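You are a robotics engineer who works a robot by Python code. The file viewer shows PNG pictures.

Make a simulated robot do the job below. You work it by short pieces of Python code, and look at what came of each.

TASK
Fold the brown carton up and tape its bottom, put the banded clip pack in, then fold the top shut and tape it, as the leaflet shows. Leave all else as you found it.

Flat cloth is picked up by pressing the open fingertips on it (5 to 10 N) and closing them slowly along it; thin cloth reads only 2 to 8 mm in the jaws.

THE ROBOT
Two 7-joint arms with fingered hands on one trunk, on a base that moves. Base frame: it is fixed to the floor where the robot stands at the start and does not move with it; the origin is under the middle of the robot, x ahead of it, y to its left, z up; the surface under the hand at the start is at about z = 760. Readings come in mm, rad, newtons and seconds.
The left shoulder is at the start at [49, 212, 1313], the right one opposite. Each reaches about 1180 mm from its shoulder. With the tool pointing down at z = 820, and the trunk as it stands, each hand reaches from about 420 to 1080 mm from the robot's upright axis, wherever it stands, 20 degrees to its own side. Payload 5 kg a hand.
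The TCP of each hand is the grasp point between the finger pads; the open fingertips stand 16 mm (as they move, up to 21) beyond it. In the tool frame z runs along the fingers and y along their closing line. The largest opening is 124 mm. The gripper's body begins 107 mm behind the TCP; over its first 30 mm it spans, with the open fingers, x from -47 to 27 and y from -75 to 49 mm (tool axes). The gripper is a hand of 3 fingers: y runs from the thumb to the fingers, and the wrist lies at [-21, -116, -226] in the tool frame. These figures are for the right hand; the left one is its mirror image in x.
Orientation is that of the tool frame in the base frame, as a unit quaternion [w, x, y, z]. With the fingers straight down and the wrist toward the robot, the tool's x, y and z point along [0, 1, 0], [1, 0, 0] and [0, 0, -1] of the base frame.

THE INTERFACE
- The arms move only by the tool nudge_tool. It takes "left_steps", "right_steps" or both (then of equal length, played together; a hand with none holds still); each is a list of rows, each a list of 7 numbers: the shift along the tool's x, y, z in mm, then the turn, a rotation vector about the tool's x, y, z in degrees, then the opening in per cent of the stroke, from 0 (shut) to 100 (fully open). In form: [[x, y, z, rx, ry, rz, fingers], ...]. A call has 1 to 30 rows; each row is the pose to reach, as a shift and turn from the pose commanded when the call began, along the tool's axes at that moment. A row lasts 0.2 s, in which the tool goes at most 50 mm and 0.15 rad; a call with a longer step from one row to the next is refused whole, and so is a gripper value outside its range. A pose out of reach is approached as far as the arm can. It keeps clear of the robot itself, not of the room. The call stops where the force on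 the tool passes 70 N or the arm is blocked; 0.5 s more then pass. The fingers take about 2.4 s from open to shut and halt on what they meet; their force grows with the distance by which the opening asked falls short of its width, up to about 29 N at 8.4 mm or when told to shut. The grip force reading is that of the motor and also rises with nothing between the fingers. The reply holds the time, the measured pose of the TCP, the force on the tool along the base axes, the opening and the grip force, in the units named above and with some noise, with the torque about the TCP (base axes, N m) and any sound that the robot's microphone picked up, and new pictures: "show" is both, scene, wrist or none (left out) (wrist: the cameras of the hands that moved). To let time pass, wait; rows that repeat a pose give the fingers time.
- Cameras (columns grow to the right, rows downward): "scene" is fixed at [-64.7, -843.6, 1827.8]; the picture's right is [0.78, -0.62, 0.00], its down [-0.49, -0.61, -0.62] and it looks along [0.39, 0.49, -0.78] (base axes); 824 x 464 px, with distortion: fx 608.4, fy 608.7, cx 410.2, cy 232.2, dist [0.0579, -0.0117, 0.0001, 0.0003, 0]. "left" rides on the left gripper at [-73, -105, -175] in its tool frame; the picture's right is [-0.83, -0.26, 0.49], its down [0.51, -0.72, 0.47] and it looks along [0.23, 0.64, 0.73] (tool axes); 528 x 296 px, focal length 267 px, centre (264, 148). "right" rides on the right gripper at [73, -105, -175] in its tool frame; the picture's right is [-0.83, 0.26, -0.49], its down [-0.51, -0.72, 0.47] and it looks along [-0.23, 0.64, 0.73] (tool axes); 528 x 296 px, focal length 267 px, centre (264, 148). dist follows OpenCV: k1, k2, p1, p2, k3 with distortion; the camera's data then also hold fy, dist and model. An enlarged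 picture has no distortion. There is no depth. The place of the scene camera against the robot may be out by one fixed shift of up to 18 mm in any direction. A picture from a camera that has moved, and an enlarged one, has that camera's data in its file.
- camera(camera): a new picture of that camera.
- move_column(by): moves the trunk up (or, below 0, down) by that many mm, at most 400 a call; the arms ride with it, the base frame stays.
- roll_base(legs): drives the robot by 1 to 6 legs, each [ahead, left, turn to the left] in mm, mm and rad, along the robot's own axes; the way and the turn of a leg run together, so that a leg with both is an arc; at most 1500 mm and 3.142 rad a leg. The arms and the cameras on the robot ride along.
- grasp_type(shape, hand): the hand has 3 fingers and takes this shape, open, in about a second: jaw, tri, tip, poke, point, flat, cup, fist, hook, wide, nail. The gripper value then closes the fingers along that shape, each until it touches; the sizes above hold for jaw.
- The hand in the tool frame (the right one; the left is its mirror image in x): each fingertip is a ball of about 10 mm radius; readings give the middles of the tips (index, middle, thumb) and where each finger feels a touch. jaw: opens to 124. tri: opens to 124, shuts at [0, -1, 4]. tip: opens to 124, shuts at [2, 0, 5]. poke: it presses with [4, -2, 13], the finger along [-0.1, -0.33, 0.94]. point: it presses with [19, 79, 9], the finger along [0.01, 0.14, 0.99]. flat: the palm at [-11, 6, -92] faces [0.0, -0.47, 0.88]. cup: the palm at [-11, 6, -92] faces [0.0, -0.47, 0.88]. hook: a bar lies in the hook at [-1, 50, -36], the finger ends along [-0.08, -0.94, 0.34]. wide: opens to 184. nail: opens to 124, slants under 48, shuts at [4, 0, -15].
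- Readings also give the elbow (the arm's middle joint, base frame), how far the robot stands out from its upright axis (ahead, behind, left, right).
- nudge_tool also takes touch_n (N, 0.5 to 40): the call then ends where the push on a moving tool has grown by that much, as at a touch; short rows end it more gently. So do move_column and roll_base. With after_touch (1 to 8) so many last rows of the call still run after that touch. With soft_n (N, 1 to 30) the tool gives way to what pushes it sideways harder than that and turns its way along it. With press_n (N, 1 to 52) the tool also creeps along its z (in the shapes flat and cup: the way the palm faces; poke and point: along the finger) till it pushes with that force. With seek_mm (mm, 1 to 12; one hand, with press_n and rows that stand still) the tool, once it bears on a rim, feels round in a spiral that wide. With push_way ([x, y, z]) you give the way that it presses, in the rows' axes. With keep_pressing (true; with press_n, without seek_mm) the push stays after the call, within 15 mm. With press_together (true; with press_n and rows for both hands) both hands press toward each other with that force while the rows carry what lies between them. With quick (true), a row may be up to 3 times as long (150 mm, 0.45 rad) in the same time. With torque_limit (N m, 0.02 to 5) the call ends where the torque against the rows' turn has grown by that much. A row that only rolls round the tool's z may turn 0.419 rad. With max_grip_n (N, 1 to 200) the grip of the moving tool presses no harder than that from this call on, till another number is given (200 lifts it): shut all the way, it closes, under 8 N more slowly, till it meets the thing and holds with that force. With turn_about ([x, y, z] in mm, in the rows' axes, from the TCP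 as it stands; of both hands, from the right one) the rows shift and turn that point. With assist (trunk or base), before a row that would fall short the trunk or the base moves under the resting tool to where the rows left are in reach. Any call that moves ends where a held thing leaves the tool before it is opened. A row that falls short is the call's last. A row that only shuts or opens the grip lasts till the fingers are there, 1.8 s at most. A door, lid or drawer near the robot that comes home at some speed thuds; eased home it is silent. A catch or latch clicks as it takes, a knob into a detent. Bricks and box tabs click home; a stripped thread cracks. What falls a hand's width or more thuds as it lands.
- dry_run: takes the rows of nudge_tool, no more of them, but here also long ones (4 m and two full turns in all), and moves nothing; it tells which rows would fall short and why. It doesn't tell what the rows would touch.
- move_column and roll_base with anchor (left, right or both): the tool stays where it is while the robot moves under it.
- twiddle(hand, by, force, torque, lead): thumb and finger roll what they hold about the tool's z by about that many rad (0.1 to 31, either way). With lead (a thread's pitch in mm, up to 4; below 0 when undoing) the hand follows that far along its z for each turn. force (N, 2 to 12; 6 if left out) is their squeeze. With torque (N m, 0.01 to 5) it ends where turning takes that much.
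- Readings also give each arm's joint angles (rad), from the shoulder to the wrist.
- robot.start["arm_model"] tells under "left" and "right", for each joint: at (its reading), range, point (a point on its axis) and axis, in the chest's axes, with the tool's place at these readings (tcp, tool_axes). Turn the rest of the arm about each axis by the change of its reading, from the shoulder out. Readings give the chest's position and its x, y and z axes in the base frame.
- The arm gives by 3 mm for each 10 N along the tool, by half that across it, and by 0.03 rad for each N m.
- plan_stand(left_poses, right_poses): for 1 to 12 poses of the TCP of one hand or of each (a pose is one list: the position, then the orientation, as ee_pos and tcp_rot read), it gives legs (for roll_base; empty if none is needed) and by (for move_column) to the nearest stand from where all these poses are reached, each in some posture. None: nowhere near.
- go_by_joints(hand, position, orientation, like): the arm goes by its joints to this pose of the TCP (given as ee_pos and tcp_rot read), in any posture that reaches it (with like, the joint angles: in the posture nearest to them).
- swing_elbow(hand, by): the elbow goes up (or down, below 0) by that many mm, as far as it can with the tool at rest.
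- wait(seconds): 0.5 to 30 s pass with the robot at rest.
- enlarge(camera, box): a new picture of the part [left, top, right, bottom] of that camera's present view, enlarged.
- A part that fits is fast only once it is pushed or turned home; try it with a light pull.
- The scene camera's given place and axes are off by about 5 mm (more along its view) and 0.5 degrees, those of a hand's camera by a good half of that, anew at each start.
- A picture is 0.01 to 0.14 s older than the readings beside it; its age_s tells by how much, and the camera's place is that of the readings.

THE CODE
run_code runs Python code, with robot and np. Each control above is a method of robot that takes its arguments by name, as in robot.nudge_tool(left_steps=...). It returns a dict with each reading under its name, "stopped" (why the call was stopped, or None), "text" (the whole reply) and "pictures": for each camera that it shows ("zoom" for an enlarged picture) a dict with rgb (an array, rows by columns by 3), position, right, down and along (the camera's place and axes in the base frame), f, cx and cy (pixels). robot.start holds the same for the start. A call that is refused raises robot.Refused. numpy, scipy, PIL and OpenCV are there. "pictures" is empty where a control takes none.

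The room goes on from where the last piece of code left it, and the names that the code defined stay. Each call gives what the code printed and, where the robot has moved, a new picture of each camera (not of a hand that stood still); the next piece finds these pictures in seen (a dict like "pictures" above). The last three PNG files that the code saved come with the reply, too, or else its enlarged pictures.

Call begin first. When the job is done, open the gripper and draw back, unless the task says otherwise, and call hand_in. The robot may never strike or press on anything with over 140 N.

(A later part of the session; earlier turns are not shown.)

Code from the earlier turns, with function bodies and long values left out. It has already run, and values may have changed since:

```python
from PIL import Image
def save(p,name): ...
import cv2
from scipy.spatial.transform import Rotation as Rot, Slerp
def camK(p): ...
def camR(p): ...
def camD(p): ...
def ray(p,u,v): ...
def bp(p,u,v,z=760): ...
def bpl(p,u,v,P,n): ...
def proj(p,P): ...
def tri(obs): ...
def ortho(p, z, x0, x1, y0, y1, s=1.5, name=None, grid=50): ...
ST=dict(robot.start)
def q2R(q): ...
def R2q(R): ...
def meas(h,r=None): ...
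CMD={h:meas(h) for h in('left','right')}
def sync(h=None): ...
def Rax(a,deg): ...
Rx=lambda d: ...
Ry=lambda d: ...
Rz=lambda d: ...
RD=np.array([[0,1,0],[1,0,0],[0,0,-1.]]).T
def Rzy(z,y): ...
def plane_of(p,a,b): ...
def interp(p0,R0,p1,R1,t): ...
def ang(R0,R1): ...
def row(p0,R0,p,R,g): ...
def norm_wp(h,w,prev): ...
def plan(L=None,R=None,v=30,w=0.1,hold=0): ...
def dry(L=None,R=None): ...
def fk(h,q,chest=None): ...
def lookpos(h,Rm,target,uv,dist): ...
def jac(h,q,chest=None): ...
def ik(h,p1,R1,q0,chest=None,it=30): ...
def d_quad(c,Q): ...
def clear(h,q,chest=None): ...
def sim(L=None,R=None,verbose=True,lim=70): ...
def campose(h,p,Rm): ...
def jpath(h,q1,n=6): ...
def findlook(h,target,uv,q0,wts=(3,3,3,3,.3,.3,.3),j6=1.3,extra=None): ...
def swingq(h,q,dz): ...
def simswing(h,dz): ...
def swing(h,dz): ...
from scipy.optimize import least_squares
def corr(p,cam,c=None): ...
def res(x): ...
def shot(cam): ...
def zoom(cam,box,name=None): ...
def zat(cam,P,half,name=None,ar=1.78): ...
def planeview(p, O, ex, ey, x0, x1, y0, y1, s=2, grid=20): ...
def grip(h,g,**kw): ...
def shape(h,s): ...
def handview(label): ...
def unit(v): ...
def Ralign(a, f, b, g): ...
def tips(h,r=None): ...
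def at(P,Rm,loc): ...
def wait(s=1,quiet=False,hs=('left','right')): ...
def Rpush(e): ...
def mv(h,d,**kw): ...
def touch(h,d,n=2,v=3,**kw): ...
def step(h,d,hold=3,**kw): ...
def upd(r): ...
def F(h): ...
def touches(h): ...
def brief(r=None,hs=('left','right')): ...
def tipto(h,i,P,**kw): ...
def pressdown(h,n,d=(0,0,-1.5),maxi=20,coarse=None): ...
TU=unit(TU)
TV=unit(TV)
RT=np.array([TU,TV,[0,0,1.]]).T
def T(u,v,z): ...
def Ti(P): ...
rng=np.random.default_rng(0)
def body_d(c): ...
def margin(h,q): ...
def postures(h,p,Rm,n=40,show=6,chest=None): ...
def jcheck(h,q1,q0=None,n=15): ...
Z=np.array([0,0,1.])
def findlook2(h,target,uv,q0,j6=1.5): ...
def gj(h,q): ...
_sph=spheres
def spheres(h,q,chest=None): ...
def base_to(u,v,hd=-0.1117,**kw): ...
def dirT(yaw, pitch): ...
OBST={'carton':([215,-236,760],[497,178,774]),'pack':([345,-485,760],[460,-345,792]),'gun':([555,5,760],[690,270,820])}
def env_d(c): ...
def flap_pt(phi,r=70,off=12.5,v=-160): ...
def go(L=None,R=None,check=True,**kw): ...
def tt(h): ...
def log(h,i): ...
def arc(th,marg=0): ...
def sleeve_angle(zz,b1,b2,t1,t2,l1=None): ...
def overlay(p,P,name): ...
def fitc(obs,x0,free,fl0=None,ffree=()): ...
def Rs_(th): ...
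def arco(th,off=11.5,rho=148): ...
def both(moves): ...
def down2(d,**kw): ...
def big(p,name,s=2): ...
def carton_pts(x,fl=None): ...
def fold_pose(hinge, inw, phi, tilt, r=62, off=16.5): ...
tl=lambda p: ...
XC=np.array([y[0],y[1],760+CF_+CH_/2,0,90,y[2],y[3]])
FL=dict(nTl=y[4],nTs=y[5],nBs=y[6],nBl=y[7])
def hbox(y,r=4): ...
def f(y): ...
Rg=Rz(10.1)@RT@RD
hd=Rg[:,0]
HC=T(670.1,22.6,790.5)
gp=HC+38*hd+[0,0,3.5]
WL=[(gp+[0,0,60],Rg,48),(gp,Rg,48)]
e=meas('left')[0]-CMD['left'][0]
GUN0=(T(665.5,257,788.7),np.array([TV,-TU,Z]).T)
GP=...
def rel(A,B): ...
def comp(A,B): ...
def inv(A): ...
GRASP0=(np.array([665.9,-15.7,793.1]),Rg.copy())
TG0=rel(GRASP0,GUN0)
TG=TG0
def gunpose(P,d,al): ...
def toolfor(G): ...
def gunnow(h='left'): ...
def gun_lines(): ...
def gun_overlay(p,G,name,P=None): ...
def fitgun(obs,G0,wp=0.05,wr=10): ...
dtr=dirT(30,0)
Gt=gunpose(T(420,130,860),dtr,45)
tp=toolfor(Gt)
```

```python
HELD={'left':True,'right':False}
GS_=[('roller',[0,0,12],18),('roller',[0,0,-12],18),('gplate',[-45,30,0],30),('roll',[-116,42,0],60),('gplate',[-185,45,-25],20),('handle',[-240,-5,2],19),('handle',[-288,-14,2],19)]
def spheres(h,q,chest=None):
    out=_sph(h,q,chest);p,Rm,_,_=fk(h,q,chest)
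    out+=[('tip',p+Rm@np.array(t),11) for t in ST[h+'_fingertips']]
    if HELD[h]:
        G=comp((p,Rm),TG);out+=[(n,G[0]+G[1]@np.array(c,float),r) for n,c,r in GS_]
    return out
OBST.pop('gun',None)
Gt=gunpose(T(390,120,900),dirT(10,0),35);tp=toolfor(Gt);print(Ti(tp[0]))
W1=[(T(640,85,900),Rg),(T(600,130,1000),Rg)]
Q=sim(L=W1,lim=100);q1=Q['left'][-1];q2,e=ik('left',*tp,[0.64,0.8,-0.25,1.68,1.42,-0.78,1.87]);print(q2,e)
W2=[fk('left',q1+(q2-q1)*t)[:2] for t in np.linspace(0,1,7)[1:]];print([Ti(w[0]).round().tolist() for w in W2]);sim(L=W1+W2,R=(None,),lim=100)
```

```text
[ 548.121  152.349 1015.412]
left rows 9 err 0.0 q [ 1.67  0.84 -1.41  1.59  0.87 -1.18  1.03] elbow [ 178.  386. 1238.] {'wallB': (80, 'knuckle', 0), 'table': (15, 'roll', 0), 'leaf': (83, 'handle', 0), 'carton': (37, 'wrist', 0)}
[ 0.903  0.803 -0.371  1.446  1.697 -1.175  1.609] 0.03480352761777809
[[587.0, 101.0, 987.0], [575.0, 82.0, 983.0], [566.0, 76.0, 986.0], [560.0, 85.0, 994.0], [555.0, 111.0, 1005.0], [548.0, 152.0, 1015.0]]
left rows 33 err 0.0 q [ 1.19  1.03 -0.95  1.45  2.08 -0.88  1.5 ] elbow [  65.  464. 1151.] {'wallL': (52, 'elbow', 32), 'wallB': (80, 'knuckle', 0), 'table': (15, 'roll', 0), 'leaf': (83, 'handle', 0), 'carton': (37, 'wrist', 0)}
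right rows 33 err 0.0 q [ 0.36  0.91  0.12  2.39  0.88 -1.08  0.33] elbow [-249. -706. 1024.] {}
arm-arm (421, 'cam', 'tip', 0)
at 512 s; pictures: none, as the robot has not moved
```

```python
go(L=W1,v=15,hold=1);swing('left',-120);sync('left')
sim(L=W2,lim=70);go(L=W2,v=15,w=.07,hold=3);print(ST['left_touch'],Ti(ST['left_elbow']))
PS=zat('scene',gunnow()[0]+gunnow()[1]@[-130,20,0],90);gun_overlay(PS,gunnow(),'a.png')
```

```text
left p [612.9  64.1 999.1] z [ 0. -0. -1.] y [1.   0.06 0.  ] F [ 0.7 -0.5 -4.5] T [-0.15, -0.06, -0.01] w 16.8 g 28.8 err [ 2.1  1.8 -0.9] touch [[625.3, 57.5, 995.0], [623.7, 80.8, 994.0], [603.1, 61.7, 995.7]]
left elbow [163.7, 347.7, 1114.2] [1.306, 0.709, -0.843, 1.583, 0.644, -1.398, 0.794] None
left rows 24 err 0.0 q [ 0.85  0.66 -0.16  1.45  1.52 -1.33  1.62] elbow [ 54. 359. 998.] {'carton': (41, 'gplate', 14)}
left p [ 560.6   89.3 1015.7] z [ 0.06 -1.    0.  ] y [ 0.42  0.02 -0.91] F [ 0.2  -0.27 -4.11] T [0.27, -0.17, 0.02] w 17.2 g 29.1 err [-1.1 -1.   0.3] touch [[571.7, 85.5, 1009.3], [550.8, 84.3, 997.2], [556.8, 85.8, 1025.5]]
[[-7.2, 10.4, 4.5], [16.9, 12.6, 4.4], [-0.5, -10.6, 3.3]] [ 12.823 359.27  993.7  ]
at 524 s; pictures: scene, left, a.png
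```

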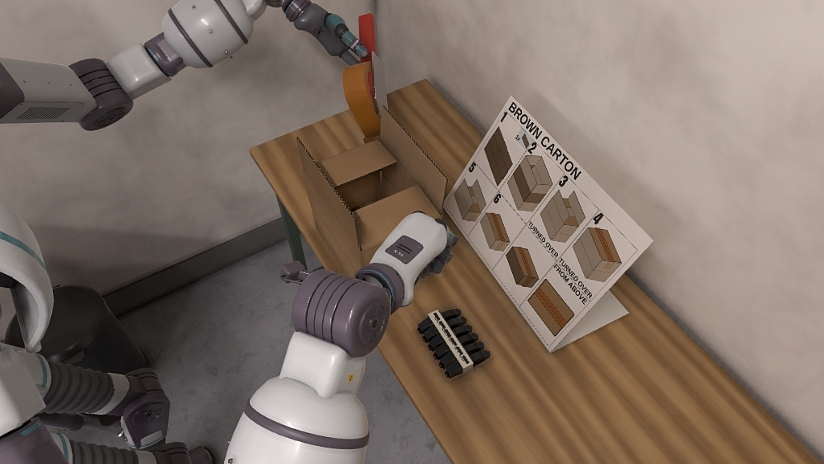

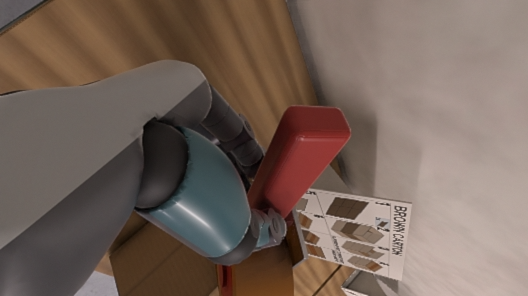

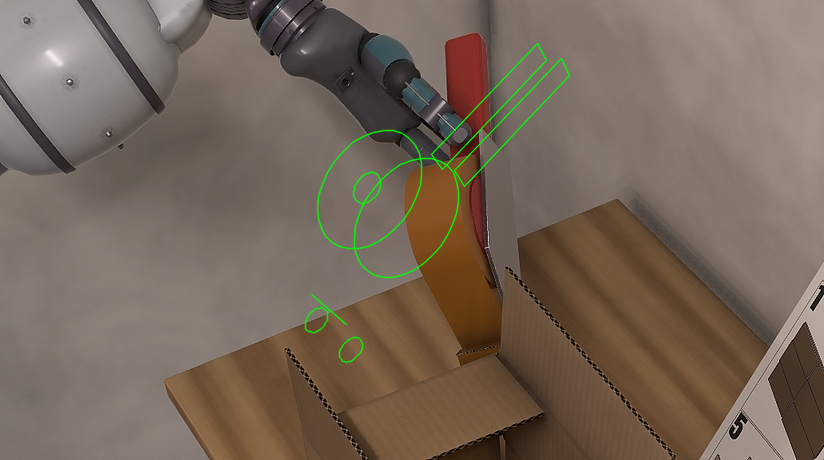

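```python
zat('scene',T(450,30,930),45,'a.png')
Rr=Rz(-22)@Ry(-40)@RT@RD;pr=lookpos('right',Rr,T(430,30,900),(150,130),480);print(Ti(pr),Ti(campose('right',pr,Rr)[0]))
WR=[(T(170,-350,1080),Ry(-35)@RT@RD),(T(160,-120,1040),Rr),(pr,Rr)];sim(L=(None,),R=WR,lim=100)
```

```text
[134.33  -17.807 968.474] [ -21.375  113.95  1040.047]
left rows 24 err 0.0 q [ 0.85  0.65 -0.14  1.45  1.51 -1.35  1.62] elbow [ 54. 355. 996.] {'carton': (72, 'roll', 0)}
right rows 24 err 230.9 q [-0.35 -0.33 -0.93  2.22 -1.78 -0.93  1.06] elbow [-489. -112.  959.] {'carton': (44, 'tip', 9)}
arm-arm (68, 'upper', 'wrist', 23)
at 524 s; pictures: a.png
```

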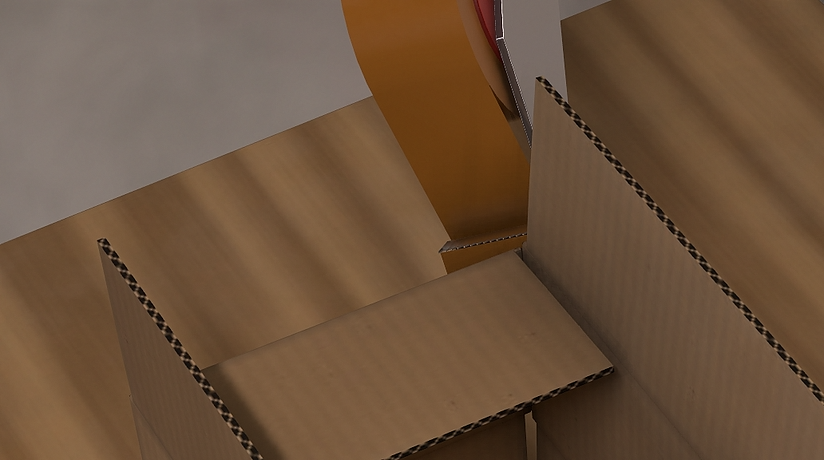

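```python
Pz=zat('scene',T(450,30,930),45);PL=shot('left')
G0=gunnow();Rt=meas('left')[1];pv=meas('left')[0]+Rt@[0,0,4];Rr_=Rax(Rt[:,1],-35);G0=(pv+Rr_@(G0[0]-pv),Rr_@G0[1])
G=fitgun([(Pz,'teeth',441,250),(PL,'hend',317,121),(PS,'hend',464,40)],G0,wr=3)
print('roller',Ti(G[0]),Ti(G[0]+G[1]@[0,0,25]),Ti(G[0]+G[1]@[0,0,-25]));gun_overlay(PS,G,'a.png');gun_overlay(PL,G,'b.png')
print(np.degrees(Rot.from_matrix(rel(meas('left'),G)[1]@TG0[1].T).as_rotvec()))
XC,FL=fitc([(Pz,'nBl0',101,240),(Pz,'nTl1',539,77),(Pz,'nTs0',614,368),(Pz,'nTsr0',517,249),(shot('scene'),'nTl0',448,178),(shot('scene'),'nBl1',356,213)],XC,(0,1,5),FL)
```

```text
gun shift(uvz) [ 37.9 -15.7 -11.3] rot(gun axes) [-16.4  10.7  -6.4] res [0.4 0.5 0.3]
roller [477.391  -1.231 904.645] [455.757  11.05  902.162] [499.025 -13.511 907.128]
[-16.018 -48.181   1.856]
fit [390.3, -132.6, 896.3, 0.0, 90.0, -0.6, 89.3] {'nTl': -7.2, 'nTs': 84.8, 'nBs': 88.0, 'nBl': -2.0} res [2.8 1.5 3.1 2.6 1.6 7.6]
at 524 s; pictures: a.png, b.png
```

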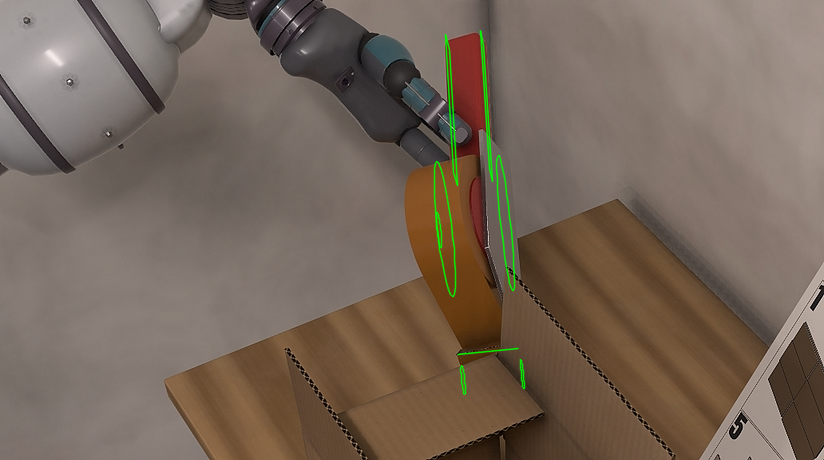

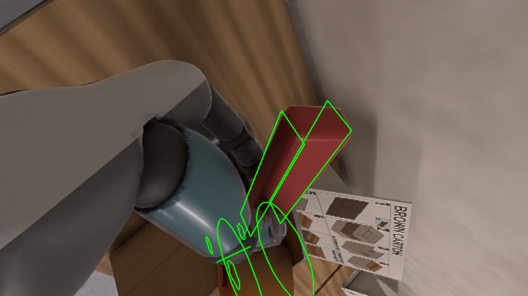

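```python
for i in range(4):
    touch('left',20*TV,3,v=5,hold=2,quiet=True);print(Ti(F('left')).round(2),ST['left_wrist_torque'],ST['stopped'])
PS=zat('scene',T(480,90,950),80,'a.png');PL=shot('left')
```

```text
[-0.12 -0.1  -3.89] [0.26, -0.21, 0.01] None
[ 0.08  0.11 -4.39] [0.27, -0.17, -0.01] None
[ 0.14  0.18 -4.23] [0.24, -0.16, 0.0] None
[ 0.25 -0.38 -4.42] [0.29, -0.16, 0.01] None
at 530 s; pictures: scene, left, a.png
```

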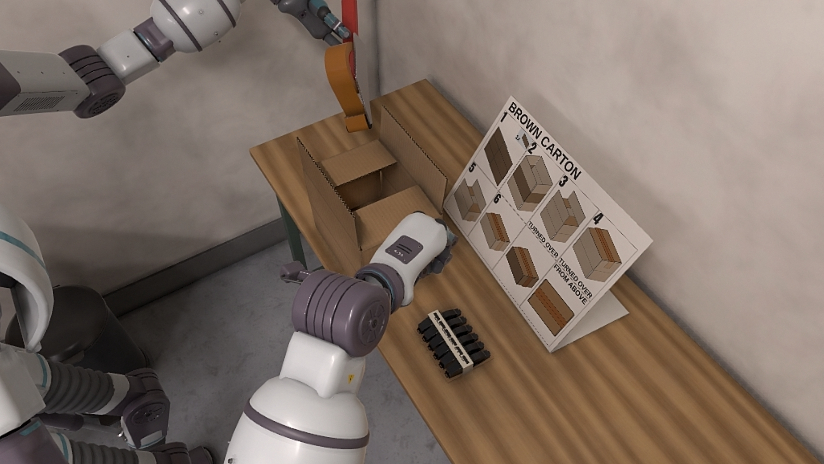

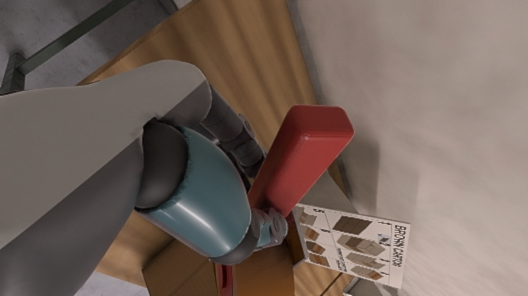

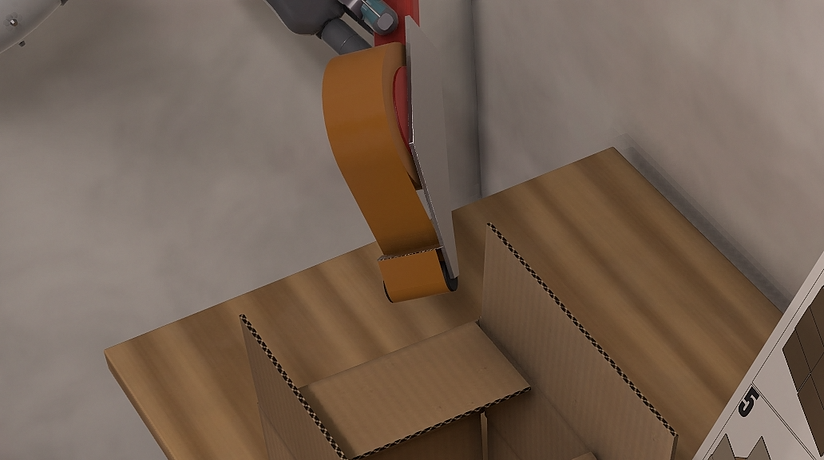

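```python
G=(G[0]+80*TV,G[1])
G=fitgun([(PS,'teeth',378,259),(PS,'teethb',437,247),(PS,'rolb',450,283),(PL,'hend',320,121)],G,wr=2)
print('roller',Ti(G[0]),'axes(uvz)\n',G[1].T@RT);gun_overlay(PS,G,'a.png');gun_overlay(PL,G,'b.png')
TG=rel(meas('left'),G);print(np.degrees(Rot.from_matrix(TG[1]@TG0[1].T).as_rotvec()))
WR=[(T(200,-330,1090),Rzy(dirT(20,40),TV+TU),100),(T(190,-60,1060),Rzy(dirT(20,10),TV),100),(T(270,90,1030),Rzy(dirT(20,5),TV),100)];sim(L=(None,),R=WR,lim=100)
```

```text
gun shift(uvz) [-3.7 -4.7  6. ] rot(gun axes) [9.6 0.2 1.4] res [1.8 2.8 2.8 0.9]
roller [473.735  74.081 910.664] axes(uvz)
 [[-0.368 -0.76  -0.536]
 [-0.479 -0.339  0.81 ]
 [-0.797  0.555 -0.239]]
[ -6.305 -46.234   4.115]
left rows 26 err 0.0 q [ 0.88  0.7  -0.09  1.32  1.58 -1.42  1.5 ] elbow [  56.  377. 1016.] {'carton': (51, 'roller', 0)}
right rows 26 err 155.9 q [-1.12  2.54  0.96  2.35 -0.72 -0.69  0.69] elbow [ 135. -615. 1339.] {'carton': (27, 'tip', 25)}
arm-arm (193, 'roll', 'tip', 25)
at 530 s; pictures: a.png, b.png
```

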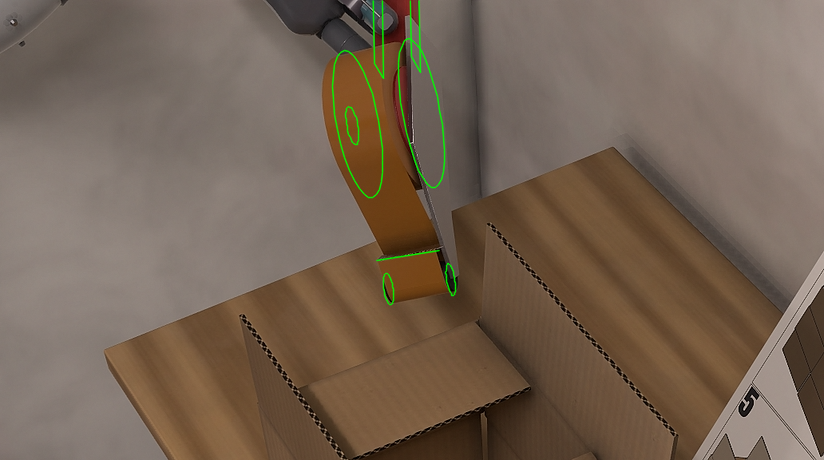

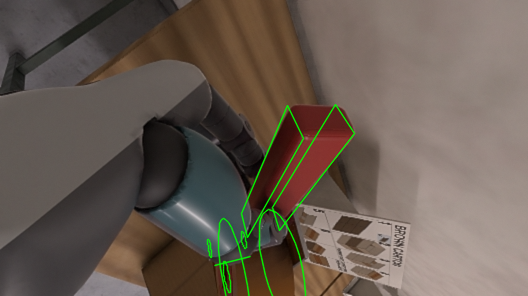

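```python
OBST['carton']=([300,-258,760],[487,-8,1034])
dh=dirT(20,0);Gh=gunpose(T(420,150,850),dh,68);tp=toolfor(Gh);print(Ti(tp[0]),tp[1].T@RT)
Rr=Rzy(-Gh[1][:,1],Gh[1][:,2]);gr=Gh[0]+Gh[1]@[-140,25+4,-2];print(Ti(gr),Rr.T@RT)
def chest_at(u,v,hd=-0.1117,z=None):
    cR=np.array(robot.start['chest axes']).T;Rb=Rz(np.degrees(hd));return (T(u,v,z or 1320)+Rb@[30,0,0],Rb@cR)
for b in((-330,-60),(-330,-140)):
    ch=chest_at(*b);print(b,'left');postures('left',*tp,chest=ch,show=3,n=25);print('right');postures('right',gr-100*Rr[:,2],Rr,chest=ch,show=3,n=25)
sim(L=[tp],lim=100)
```

```text
[ 492.65   179.724 1036.642] [[-0.61   0.548 -0.573]
 [ 0.761  0.202 -0.617]
 [-0.223 -0.812 -0.54 ]]
[444.699 156.861 990.669] [[-0.352 -0.128 -0.927]
 [-0.342  0.94   0.   ]
 [ 0.871  0.317 -0.375]]
(-330, -60) left
[1.18, 0.66, -0.47, 1.38, 1.31, -1.49, 1.1] margin 0.52 elbow [  77.  425. 1077.] env 89 body 333
[1.14, 0.58, -0.34, 1.38, -1.93, 1.58, -2.07] margin 0.43 elbow [  78.  398. 1054.] env 116 body 309
[1.36, 0.82, -0.87, 1.38, -1.58, 1.26, -2.01] margin 0.74 elbow [  78.  478. 1151.] env 36 body 382
right
[1.18, 0.46, -1.14, 1.98, 0.57, -0.63, -0.91] margin 0.53 elbow [   8. -460. 1030.] env 389 body 135
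[1.57, 0.54, -1.59, 1.98, 0.22, -0.48, -0.25] margin 0.53 elbow [  69. -496. 1170.] env 389 body 203
[2.0, 0.43, -2.09, 1.98, -0.34, -0.51, 0.66] margin 0.48 elbow [ 116. -459. 1337.] env 389 body 217
(-330, -140) left
[1.37, 0.89, -0.86, 1.28, -1.49, 1.29, -2.16] margin 0.72 elbow [  55.  421. 1166.] env 95 body 321
[1.21, 0.76, -0.51, 1.28, -1.72, 1.47, -2.16] margin 0.54 elbow [  58.  384. 1106.] env 132 body 287
[1.48, 0.93, -1.08, 1.28, 1.77, -1.2, 0.97] margin 0.81 elbow [  56.  434. 1201.] env 82 body 333
right
[1.57, 0.37, -1.58, 1.88, 0.2, -0.55, -0.23] margin 0.63 elbow [  95. -505. 1158.] env 389 body 221
[1.19, 0.3, -1.16, 1.88, 0.47, -0.69, -0.87] margin 0.63 elbow [  28. -466. 1016.] env 389 body 152
[0.94, 0.14, -0.86, 1.88, 0.55, -0.84, -1.27] margin 0.54 elbow [ -37. -390.  931.] env 389 body 52
left rows 9 err 0.0 q [ 0.99  0.79 -0.29  1.54  1.38 -1.54  1.07] elbow [  76.  401. 1062.] {'table': (72, 'roller', 8), 'carton': (64, 'roller', 0)}
at 530 s; pictures: none, as the robot has not moved
```

```python
go(L=[tp],v=12,w=.06,hold=1,quiet=True)
base_to(-330,-140,anchor='left');print(Ti(meas('left')[0]),Ti(meas('right')[0]),ST['right_joint angles'])
WR=[(T(215,-230,1110),Rzy(dirT(20,30),TV+0.3*TU),100),(T(235,20,1090),Rr,100),(gr-135*Rr[:,2],Rr,100)];sim(L=(None,),R=WR,lim=100)
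```

```text
base [-332. -139.    0.] [-345.6, -101.6, -0.11] None [-312.5, -107.3, 1320.0]
[ 492.101  179.084 1036.8  ] [ 257.288 -426.774 1088.8  ] [0.363, 0.911, 0.117, 2.391, 0.88, -1.082, 0.328]
left rows 31 err 0.0 q [ 1.16  0.69 -0.36  1.29  1.32 -1.56  0.97] elbow [  61.  360. 1082.] {'table': (72, 'roller', 0), 'carton': (99, 'roll', 30)}
right rows 31 err 8.9 q [ 2.18  0.18 -2.24  1.97 -0.35 -0.68  0.94] elbow [ 137. -431. 1418.] {'carton': (65, 'tip', 26)}
arm-arm (46, 'roll', 'tip', 30)
at 535 s; pictures: scene, right, left
```

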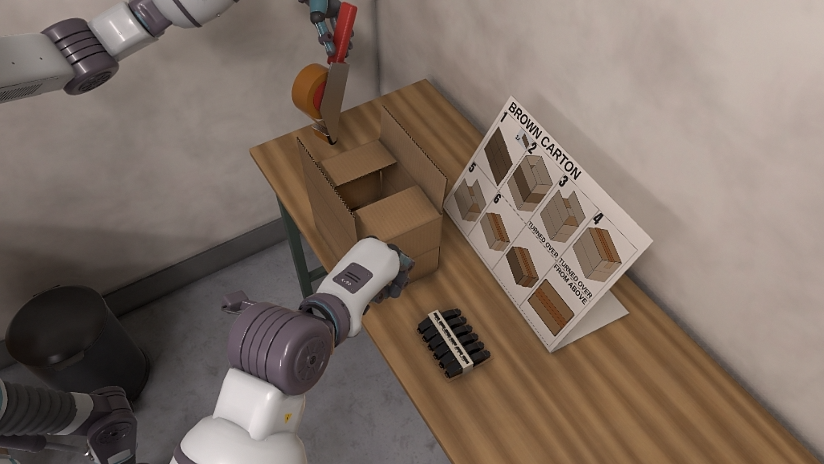

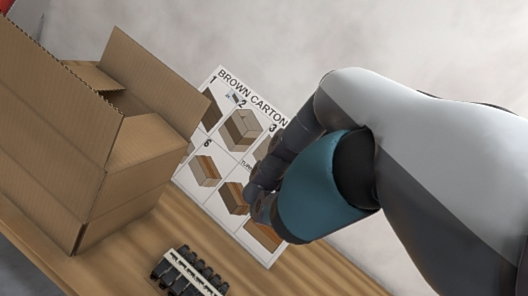

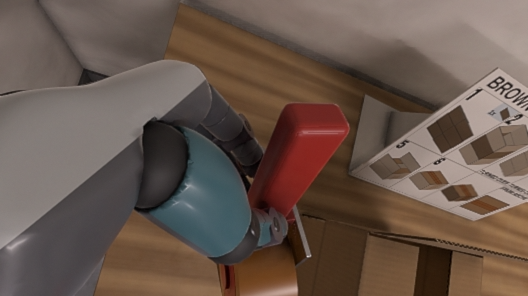

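```python
def goq(h,qs,n=4,v=30,w=0.1,tol=25):
    for q1 in ([qs] if np.ndim(qs)==1 else qs):
        q0=np.array(ST[h+'_joint angles']);q1=np.array(q1)
        for i in range(n):
            W=[fk(h,q0+(q1-q0)*(i+t)/n)[:2] for t in(.5,1)]
            r=go(**{h[0].upper():W},v=v,w=w,quiet=True)
            if r['stopped']: return r
            dz=fk(h,q0+(q1-q0)*(i+1)/n)[2][3][2]-ST[h+'_elbow'][2]
            if abs(dz)>tol: c=CMD[h];upd(robot.swing_elbow(hand=h,by=float(dz)));CMD[h]=c
    print(h,'q',ST[h+'_joint angles'],'elbow',Ti(ST[h+'_elbow']).round(),'tcp',Ti(meas(h)[0]).round(1))
qa,e=ik('right',T(210,-200,1100),Rzy(dirT(25,28),TV+0.3*TU),[0.9,0.5,-0.7,2.2,0.5,-0.8,-0.5]);print(qa,e)
qb,e=ik('right',gr-150*Rr[:,2],Rr,[1.19,0.3,-1.16,1.88,0.47,-0.69,-0.87]);print(qb,e)
jcheck('right',qa);jcheck('right',qb,qa)
```

```text
[ 0.783  1.099 -0.701  2.468  0.938 -0.38  -0.77 ] 0.40282790829718224
[ 1.157  0.323 -1.144  2.015  0.426 -0.777 -0.828] 0.010661290753984793
{'carton': (68, 'tip', np.float64(0.57))}
tcp(uvz) [[258.0, -426.0, 1089.0], [262.0, -385.0, 1092.0], [261.0, -346.0, 1094.0], [256.0, -309.0, 1096.0], [248.0, -276.0, 1097.0], [238.0, -247.0, 1098.0], [225.0, -222.0, 1099.0], [210.0, -200.0, 1100.0]]
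{'carton': (-8, 'tip', np.float64(0.64)), 'other': (61, 'tip', np.float64(1.0))}
tcp(uvz) [[210.0, -200.0, 1100.0], [238.0, -173.0, 1084.0], [262.0, -139.0, 1069.0], [282.0, -98.0, 1057.0], [298.0, -52.0, 1048.0], [309.0, -1.0, 1044.0], [314.0, 53.0, 1043.0], [314.0, 109.0, 1047.0]]
at 535 s; pictures: none, as the robot has not moved
```

```python
qa,e=ik('right',T(250,-220,1110),Rzy(dirT(25,28),TV+0.3*TU),[0.9,0.7,-0.7,2.3,0.7,-0.6,-0.6]);print(qa,e)
qm,e=ik('right',T(275,30,1115),Rr,[1.19,0.3,-1.0,2.1,0.47,-0.69,-0.87]);print(qm,e)
jcheck('right',qa);jcheck('right',qm,qa);jcheck('right',qb,qm)
goq('right',[qa,qm,qb],n=2);grip('right',100,quiet=True)
PS=zat('scene',gunnow()[0]+gunnow()[1]@[-130,20,0],75,'a.png');PR=shot('right');PL=shot('left');gun_overlay(PR,gunnow(),'b.png')
```

```text
[ 0.947  1.151 -0.817  2.379  1.135 -0.305 -0.893] 0.0009720727930506549
[ 1.163  0.462 -1.031  2.245  0.548 -0.902 -0.831] 0.007576788256967623
{'carton': (66, 'tip', np.float64(0.57))}
tcp(uvz) [[258.0, -426.0, 1089.0], [265.0, -381.0, 1095.0], [268.0, -340.0, 1101.0], [267.0, -305.0, 1104.0], [264.0, -275.0, 1107.0], [260.0, -250.0, 1108.0], [255.0, -232.0, 1109.0], [250.0, -220.0, 1110.0]]
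{'carton': (44, 'tip', np.float64(0.57))}
tcp(uvz) [[250.0, -220.0, 1110.0], [257.0, -188.0, 1100.0], [264.0, -154.0, 1094.0], [269.0, -119.0, 1090.0], [274.0, -82.0, 1091.0], [277.0, -45.0, 1095.0], [277.0, -8.0, 1103.0], [275.0, 30.0, 1115.0]]
{'carton': (73, 'tip', np.float64(0.14)), 'other': (61, 'tip', np.float64(1.0))}
tcp(uvz) [[275.0, 30.0, 1115.0], [282.0, 41.0, 1106.0], [289.0, 52.0, 1097.0], [295.0, 64.0, 1087.0], [300.0, 75.0, 1077.0], [305.0, 86.0, 1067.0], [310.0, 98.0, 1057.0], [314.0, 109.0, 1047.0]]
right q [1.105, 0.297, -1.091, 2.014, 0.445, -0.806, -0.904] elbow [  52. -462.  988.] tcp [ 311.2  109.9 1044.6]
at 553 s; pictures: scene, right, a.png, b.png
```

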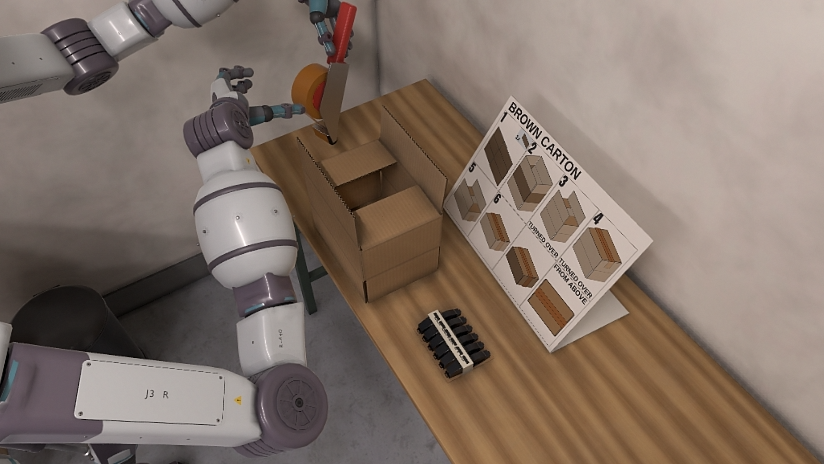

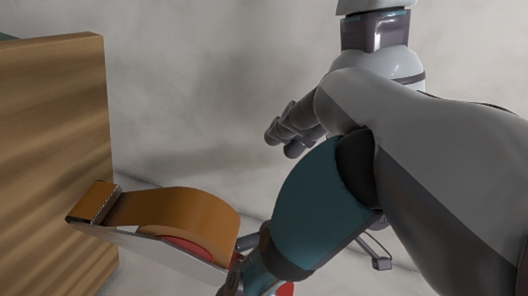

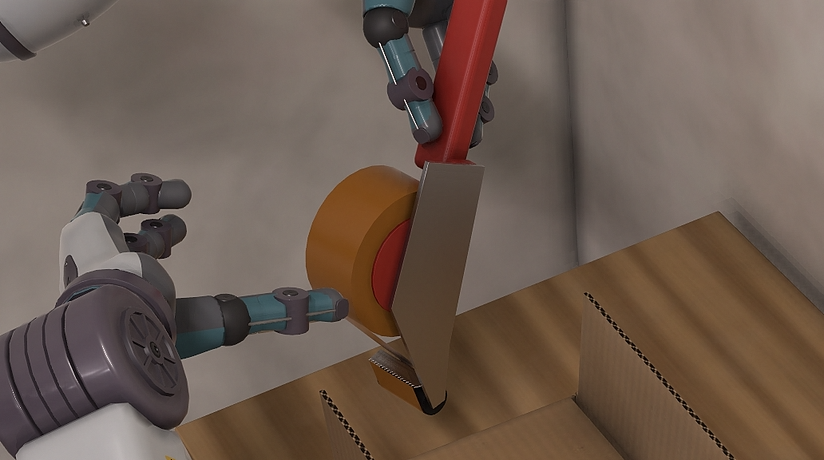

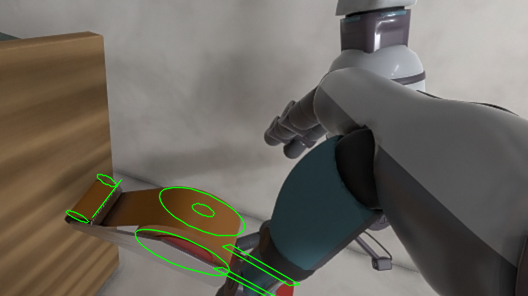

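```python
A=zoom('right',[50,165,200,250],'a.png');B=zat('scene',gunnow()[0]+gunnow()[1]@[-30,20,0],25,'b.png')
```

```text
at 555 s; pictures: a.png, b.png
```

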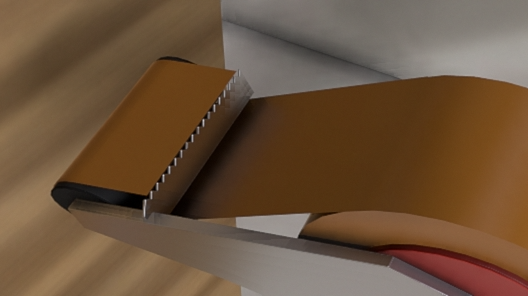

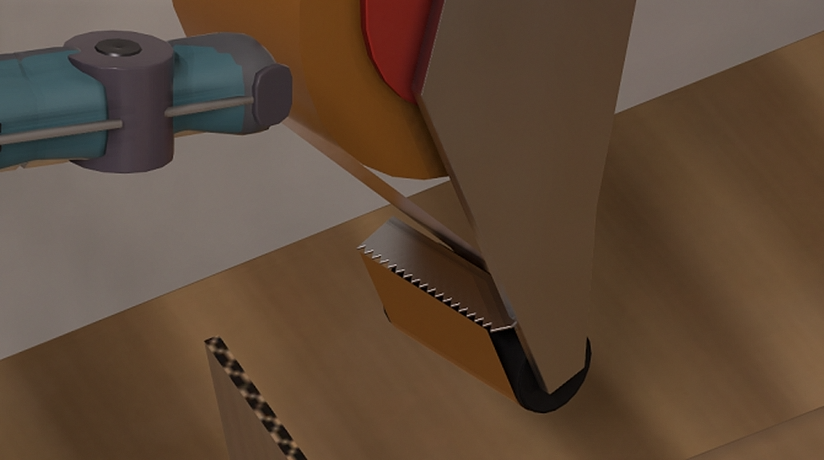

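```python
for n,o in dict(teeth=[(A,238,69),(B,358,246)],teethb=[(A,146,199),(B,492,329)],vertex=[(A,389,267),(B,420,96)],nose=[(A,69,211),(B,549,394)]).items():
    X,e=tri(o);print(n,Ti(X).round(1),e,(gunnow()[1].T@(X-gunnow()[0])).round(1))
GP['prear']=[-199,40.5,-28.7];GP['teeth']=[-16,24.5,24.5];GP['teethb']=[-16,24.5,-25.5]
G=fitgun([(A,'teeth',238,69),(B,'teeth',358,246),(A,'teethb',146,199),(B,'teethb',492,329),(PL,'hend',316,119),(PS,'prear',427,162)],gunnow(),wr=1)
for p,u,v in((PS,427,162),(PS,484,167),(B,420,96),(B,549,394),(B,584,369),(B,597,215),(PS,455,315)): print((G[1].T@(bpl(p,u,v,G[0]-28.7*G[1][:,2],G[1][:,2])-G[0])).round(1))
TG=rel(meas('left'),G);gun_overlay(PS,G,'a.png');gun_overlay(A,G,'b.png')
```

```text
teeth [402.6 166.9 871. ] [0.3, 0.3] [-16.   13.9  21. ]
teethb [415.8 118.6 875.1] [0.1, 0.1] [-18.2  19.4 -28.8]
vertex [404.8 115.8 955.6] [0.0, 0.0] [-88.5  60.3 -27.5]
nose [426.5 113.7 852.1] [0.1, 0.1] [ -0.1   3.  -37.2]
gun shift(uvz) [11.8 -1.4 -4.3] rot(gun axes) [ 7.6  1.5 -2.8] res [1.  1.3 2.7 1.1 2.9 6.3]
[-193.1   42.7  -28.7]
[-182.6  -10.8  -28.7]
[-88.   59.4 -28.7]
[  3.8   5.5 -28.7]
[ -0.7  -5.3 -28.7]
[-44.1  -2.7 -28.7]
[-71.5  -2.2 -28.7]
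at 555 s; pictures: a.png, b.png
```

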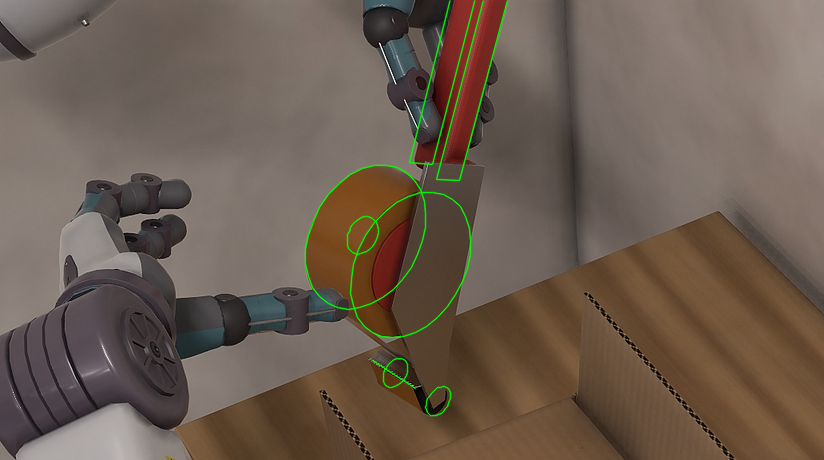

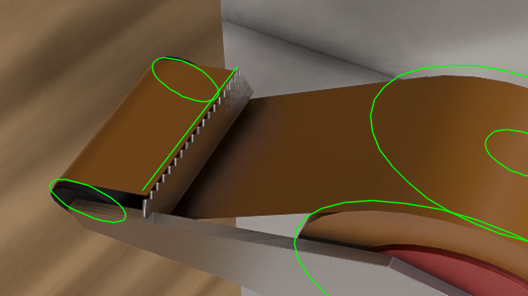

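```python
G=gunnow();Rr=Rzy(-G[1][:,1],G[1][:,2]);gr=G[0]+G[1]@[-136,28+4,-2];print(Ti(gr),Rr.T@RT)
WR=[(gr-100*Rr[:,2],Rr,80),(gr,Rr,80)];sim(L=(None,),R=WR,lim=50)
go(R=WR[:1],v=15,hold=2,quiet=True);e=meas('right')[0]-CMD['right'][0];print(e)
go(R=(gr-e,),v=8,touch_n=4,hold=2);print(F('left'))
zat('scene',gr,60,'a.png');print()
```

```text
[440.439 158.958 985.443] [[-0.304 -0.141 -0.942]
 [-0.234  0.97  -0.069]
 [ 0.923  0.2   -0.328]]
left rows 7 err 0.0 q [ 1.17  0.69 -0.37  1.29  1.32 -1.56  0.97] elbow [  61.  361. 1081.] {}
right rows 7 err 0.0 q [ 1.16  0.13 -1.11  1.61  0.34 -0.64 -0.95] elbow [  34. -392.  996.] {'carton': (2, 'cam', 6)}
arm-arm (1, 'roll', 'tip', 5)
[-1.942  0.288 -2.371]
right p [457.2 110.5 986.1] z [ 0.94  0.1  -0.33] y [-0.13  0.99 -0.07] F [0.51 0.15 0.16] T [-0.03, 0.01, 0.0] w 98.8 g 0.1 err [-0.2  1.9 -1.7] touch None
[ 0.25  0.23 -3.56]
at 563 s; pictures: scene, right, a.png
```

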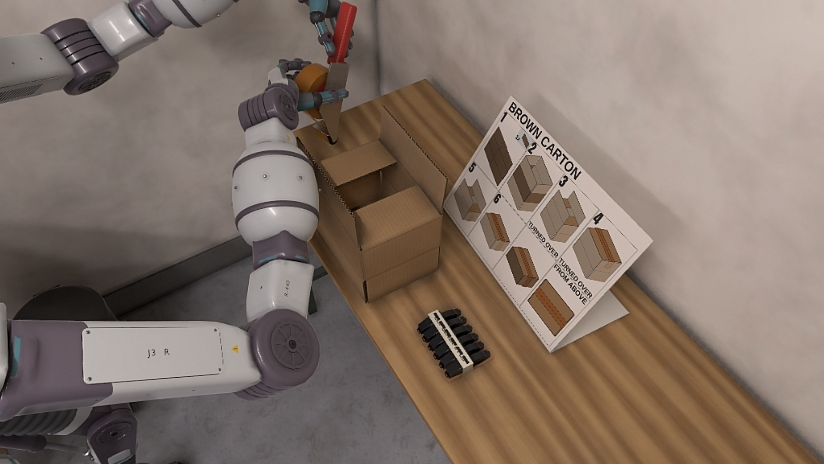

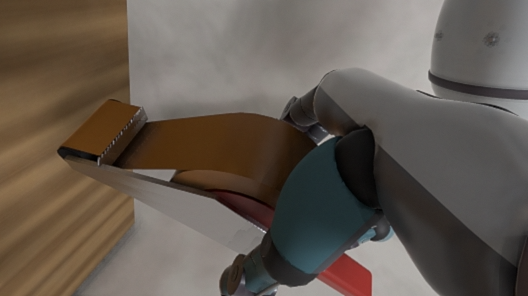

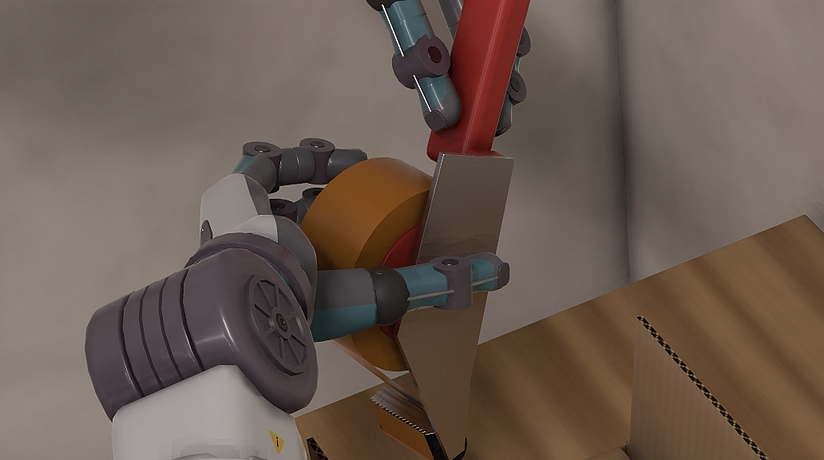

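```python
grip('right',0,max_grip_n=200);wait(1,True);print(ST['right_touch'],ST['right_fingertips'])
G=gunnow();TGR=rel(meas('right'),G)
if ST['right_grip_force']>20:
    go(L=(None,None,32),hold=3,quiet=True);wait(2);print(ST['right_touch'])
PR=shot('right');gun_overlay(PR,comp(meas('right'),TGR),'b.png')
```

```text
right p [457.5 110.1 986.1] z [ 0.94  0.1  -0.33] y [-0.13  0.99 -0.07] F [ 0.07 -0.1   0.11] T [-0.03, -0.02, -0.04] w 48.8 g 29.2 err [ 0.1  1.5 -1.7] touch [[449.7, 134.7, 975.1], [464.4, 135.5, 998.0], [464.1, 79.6, 986.6]]
[[9.5, 24.7, -0.2], [-14.6, 21.4, 4.7], [-0.2, -32.2, 3.3]] [[8.8, 28.7, 4.8], [-14.7, 28.7, 5.5], [0.2, -39.4, 4.1]]
left p [ 507.7  123.2 1038. ] z [-0.31 -0.78 -0.54] y [ 0.78  0.12 -0.62] F [-0.07 -0.15  0.05] T [-0.05, -0.01, 0.02] w 40.6 g 0.0 err [-1.3  0.1  1.2] touch None
right p [457.2 110.6 984.5] z [ 0.94  0.1  -0.33] y [-0.13  0.99 -0.07] F [ 0.13 -0.08  0.17] T [0.03, -0.03, 0.0] w 44.6 g 29.2 err [-0.2  2.  -3.3] touch [[450.5, 133.8, 972.2], [464.0, 134.7, 995.9], [462.7, 79.0, 984.4]]
[[11.3, 24.7, 0.0], [-15.5, 22.2, 5.0], [1.7, -32.0, 2.1]]
at 571 s; pictures: scene, right, left, b.png
```

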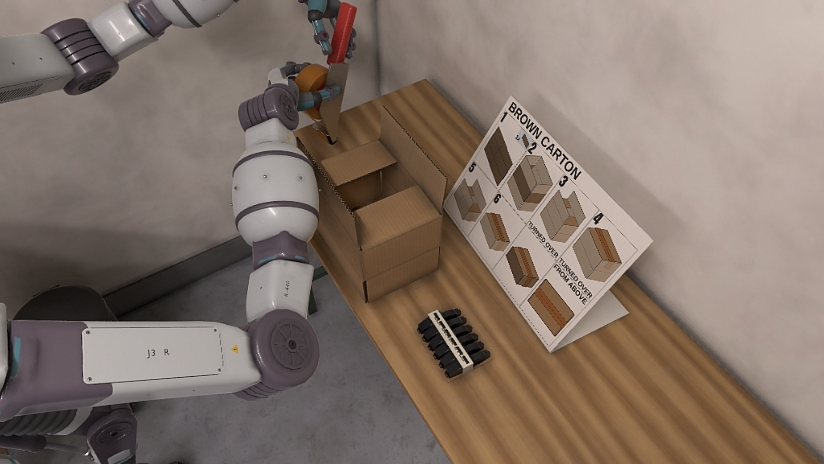

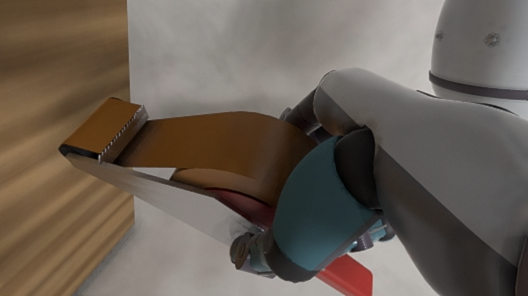

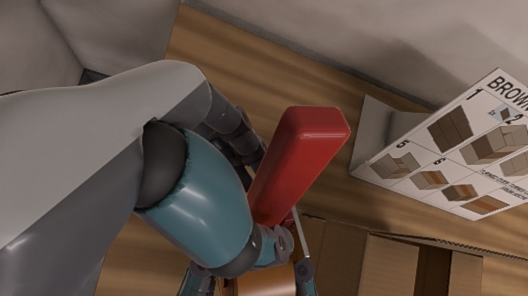

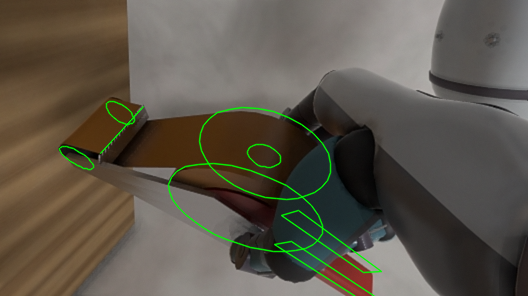

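```python
HELD['left']=False
Rt=CMD['left'][1];WL=[(CMD['left'][0]+50*G[1][:,2]-10*Rt[:,2],None,50),(CMD['left'][0]+110*G[1][:,2]-10*Rt[:,2],None,50)];sim(L=WL,lim=100)
go(L=(None,None,50),quiet=True,hold=1);go(L=WL,v=10,quiet=True,touch_n=4)
mv('right',25*Z+25*TV,v=8,hold=3);print(ST['text'][-900:])
```

```text
left rows 6 err 0.4 q [ 1.16  0.79 -0.31  1.17  1.39 -1.6   0.8 ] elbow [  39.  401. 1102.] {'wallL': (79, 'fore', 5)}
right p [ 460.   134.5 1010. ] z [ 0.94  0.1  -0.33] y [-0.13  0.99 -0.07] F [ 0.09  0.17 -4.1 ] T [0.03, -0.01, 0.01] w 43.5 g 29.2 err [-0.1  1.1 -2.8] touch [[455.3, 157.3, 999.1], [466.8, 159.5, 1021.6], [467.2, 103.6, 1013.1]]
.607, 0.794]
left_elbow: [41.5, 401.2, 1101.3]
right_ee_pos: [460.0, 134.5, 1010.0]
right_tcp_rot: [0.58, -0.072, 0.812, 0.01]
right_contact_force: [-0.8, -0.2, -4.6]
right_mean force: [0.09, 0.17, -4.1]
right_wrist_torque: [0.03, -0.01, 0.01]
right_width: 43.5
right_grip_force: 29.2
right_shape: jaw
right_fingertips: [[7.4, 29.1, 3.7], [-14.7, 28.7, 5.5], [-0.9, -38.8, 3.6]]
right_touch: [[9.4, 23.9, 1.4], [-15.7, 23.1, 5.1], [-2.0, -31.7, 2.7]]
right_joint angles: [1.183, 0.08, -1.103, 1.58, 0.342, -0.674, -0.953]
right_elbow: [43.0, -367.7, 1007.4]
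right joints allow a turn about the tool's z of: [1.047, -3.316]
trunk travel left (down, up): [-500.0, 63.0]
robot x, y, heading: [-345.8, -101.5, -0.11]
stands out: [873.0, 260.0, 701.0, 298.0]
chest position: [-314.2, -106.2, 1320.6]
chest axes: [[0.9363, -0.108, -0.3343], [0.1146, 0.9934, 0.0], [0.3321, -0.0383, 0.9425]]
stops so far: 1
at 579 s; pictures: scene, right, left
```

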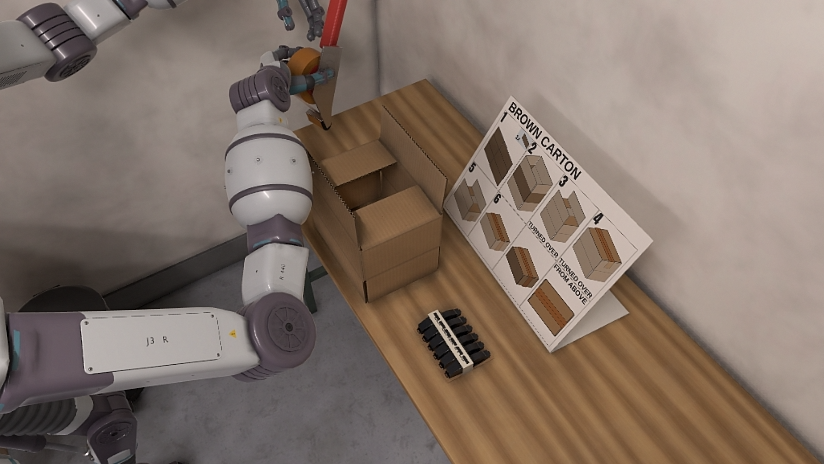

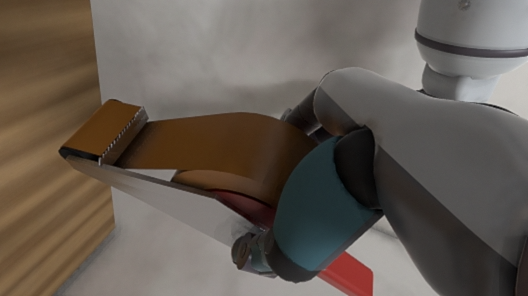

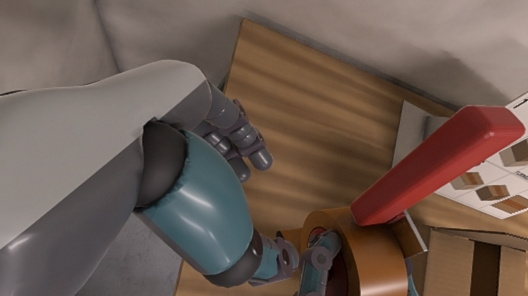

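```python
TGS={'left':TG,'right':TGR};HELD['right']=True
def spheres(h,q,chest=None):
    out=_sph(h,q,chest);p,Rm,_,_=fk(h,q,chest)
    out+=[('tip',p+Rm@np.array(t),11) for t in ST[h+'_fingertips']]
    if HELD[h]:
        G=comp((p,Rm),TGS[h]);out+=[(n,G[0]+G[1]@np.array(c,float),r) for n,c,r in GS_]
    return out
def gunnow(h='left'): return comp(meas(h),TGS[h])
def toolfor(G,h='left'): return comp(G,inv(TGS[h]))
hb=np.array([.9845,.1754,0]);hn=np.array([-.1754,.9845,0]);HEND=np.array([-299,-16.1,2.])
def hook_rel(tilt=20,bar=(14,-72),xend=-32):
    # tool pose in the gun frame; tilt = angle between tool z and the handle's downward normal
    t=np.radians(tilt);npm=np.array([0,-np.sin(t),np.cos(t)]);ep=np.array([0,np.cos(t),np.sin(t)])
    Rm=np.array([hb,[0,0,1.],-hn]).T@np.array([[1,0,0],ep,npm]);return (HEND-Rm@np.array([xend,bar[0],bar[1]]),Rm)
HK=hook_rel();print(HK,np.linalg.det(HK[1]))
def best(h,p,Rm,n=8):
    o=None
    for i in range(n):
        q0=rng.uniform([.3,.2,-1.2,1.2,-2.2,-1.4,-2.5],[1.2,.8,0,2.1,2.2,1.4,2.5]);q,e=ik(h,p,Rm,q0,it=40)
        if e>2: continue
        c=clear(h,q);cl=min(c[k][0] for k in('wallL','wallB','leaf','carton','cab','table'));bd=min(body_d(x)-r for nme,x,r in _sph(h,q) if nme!='upper')
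        sc=min(margin(h,q),.5)+min(cl,80)/160+min(bd,80)/160-max(0,abs(q[5])-1.3)
        if o is None or sc>o[0]: o=(round(sc,2),q.round(2),round(cl),round(bd))
    return o
for yaw,al in((20,-90),(30,-60),(45,-30),(50,0)):
    G=gunpose([0,0,0],-dirT(yaw,0),al);G=(T(410,150,1060)-G[1]@[-136,30,0],G[1])
    a=best('right',*toolfor(G,'right'));b=best('left',*comp(G,HK))
    d=min(np.linalg.norm(c1-c2)-r1-r2 for n1,c1,r1 in _sph('right',a[1]) for n2,c2,r2 in _sph('left',b[1])) if a and b else None
    print(yaw,al,a,b,d)
```

```text
(array([-254.789,  -81.81 ,   13.47 ]), array([[ 0.985, -0.06 ,  0.165],
       [ 0.175,  0.337, -0.925],
       [ 0.   ,  0.94 ,  0.342]])) 1.0000054100000002
20 -90 (np.float64(0.66), array([ 1.22, -0.14, -1.43,  1.41,  2.4 ,  1.76, -0.1 ]), 60, 177) (np.float64(1.39), array([ 0.7 ,  0.81, -0.56,  1.5 , -0.15,  0.39, -0.7 ]), 62, 288) 50.07404590211215
30 -60 (np.float64(0.93), array([ 2.32, -0.35, -2.32,  1.59,  0.95, -1.38, -2.65]), 74, 240) (np.float64(1.5), array([ 0.56,  0.87, -0.49,  1.81, -2.25,  0.18,  1.84]), 80, 296) 82.70234290114982
45 -30 (np.float64(0.5), array([ 1.49, -0.08, -1.26,  1.52,  0.27, -1.84,  2.18]), 60, 250) (np.float64(1.2), array([ 0.56,  0.84, -0.46,  2.03,  0.46, -0.65, -0.35]), 35, 255) 78.58201323338275
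50 0 (np.float64(0.29), array([ 1.89, -0.22, -1.61,  1.15,  0.98, -1.82,  2.  ]), 21, 272) (np.float64(0.99), array([ 0.72,  0.93, -0.55,  2.1 ,  0.8 , -0.8 ,  0.04]), 12, 277) 79.19072512695996
at 579 s; pictures: none, as the robot has not moved
```

```python
import time, inspect
brief()
p=shot('scene')
save(p['rgb'],'sc.png') if False else None
print(GP)
print(HK)
print(TGS)
```

```text
left p [ 498.2  240.8 1035.5] z [-0.31 -0.78 -0.54] y [ 0.78  0.12 -0.62] F [-0.37 -0.03  0.49] T [0.0, 0.03, 0.02] w 60.2 g 0.0 err [-0.4  1.   0.7] touch None
right p [ 460.   134.5 1010. ] z [ 0.94  0.1  -0.33] y [-0.13  0.99 -0.07] F [ 0.09  0.17 -4.1 ] T [0.03, -0.01, 0.01] w 43.5 g 29.2 err [-0.1  1.1 -2.8] touch [[455.3, 157.3, 999.1], [466.8, 159.5, 1021.6], [467.2, 103.6, 1013.1]]
{'rol': [0, 0, 25], 'rolb': [0, 0, -25], 'hub': [-116, 42, 30], 'hubb': [-116, 42, -29], 'teeth': [-16, 24.5, 24.5], 'teethb': [-16, 24.5, -25.5], 'hend': [-299, -16.1, 2], 'hfront': [-170, 6.9, 2], 'prear': [-199, 40.5, -28.7]}
(array([-254.789,  -81.81 ,   13.47 ]), array([[ 0.985, -0.06 ,  0.165],
       [ 0.175,  0.337, -0.925],
       [ 0.   ,  0.94 ,  0.342]]))
{'left': (array([129.225,  65.201, 141.913]), array([[ 0.647,  0.27 ,  0.713],
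       [ 0.324, -0.944,  0.064],
       [ 0.69 ,  0.19 , -0.698]])), 'right': (array([136.444,   1.567,  31.645]), array([[ 1.   ,  0.004, -0.   ],
       [ 0.   ,  0.005,  1.   ],
       [ 0.004, -1.   ,  0.005]]))}
at 579 s; pictures: none, as the robot has not moved
```

```python
p=shot('scene'); save(p,'sc.png')
```

```text
at 579 s; pictures: sc.png
```

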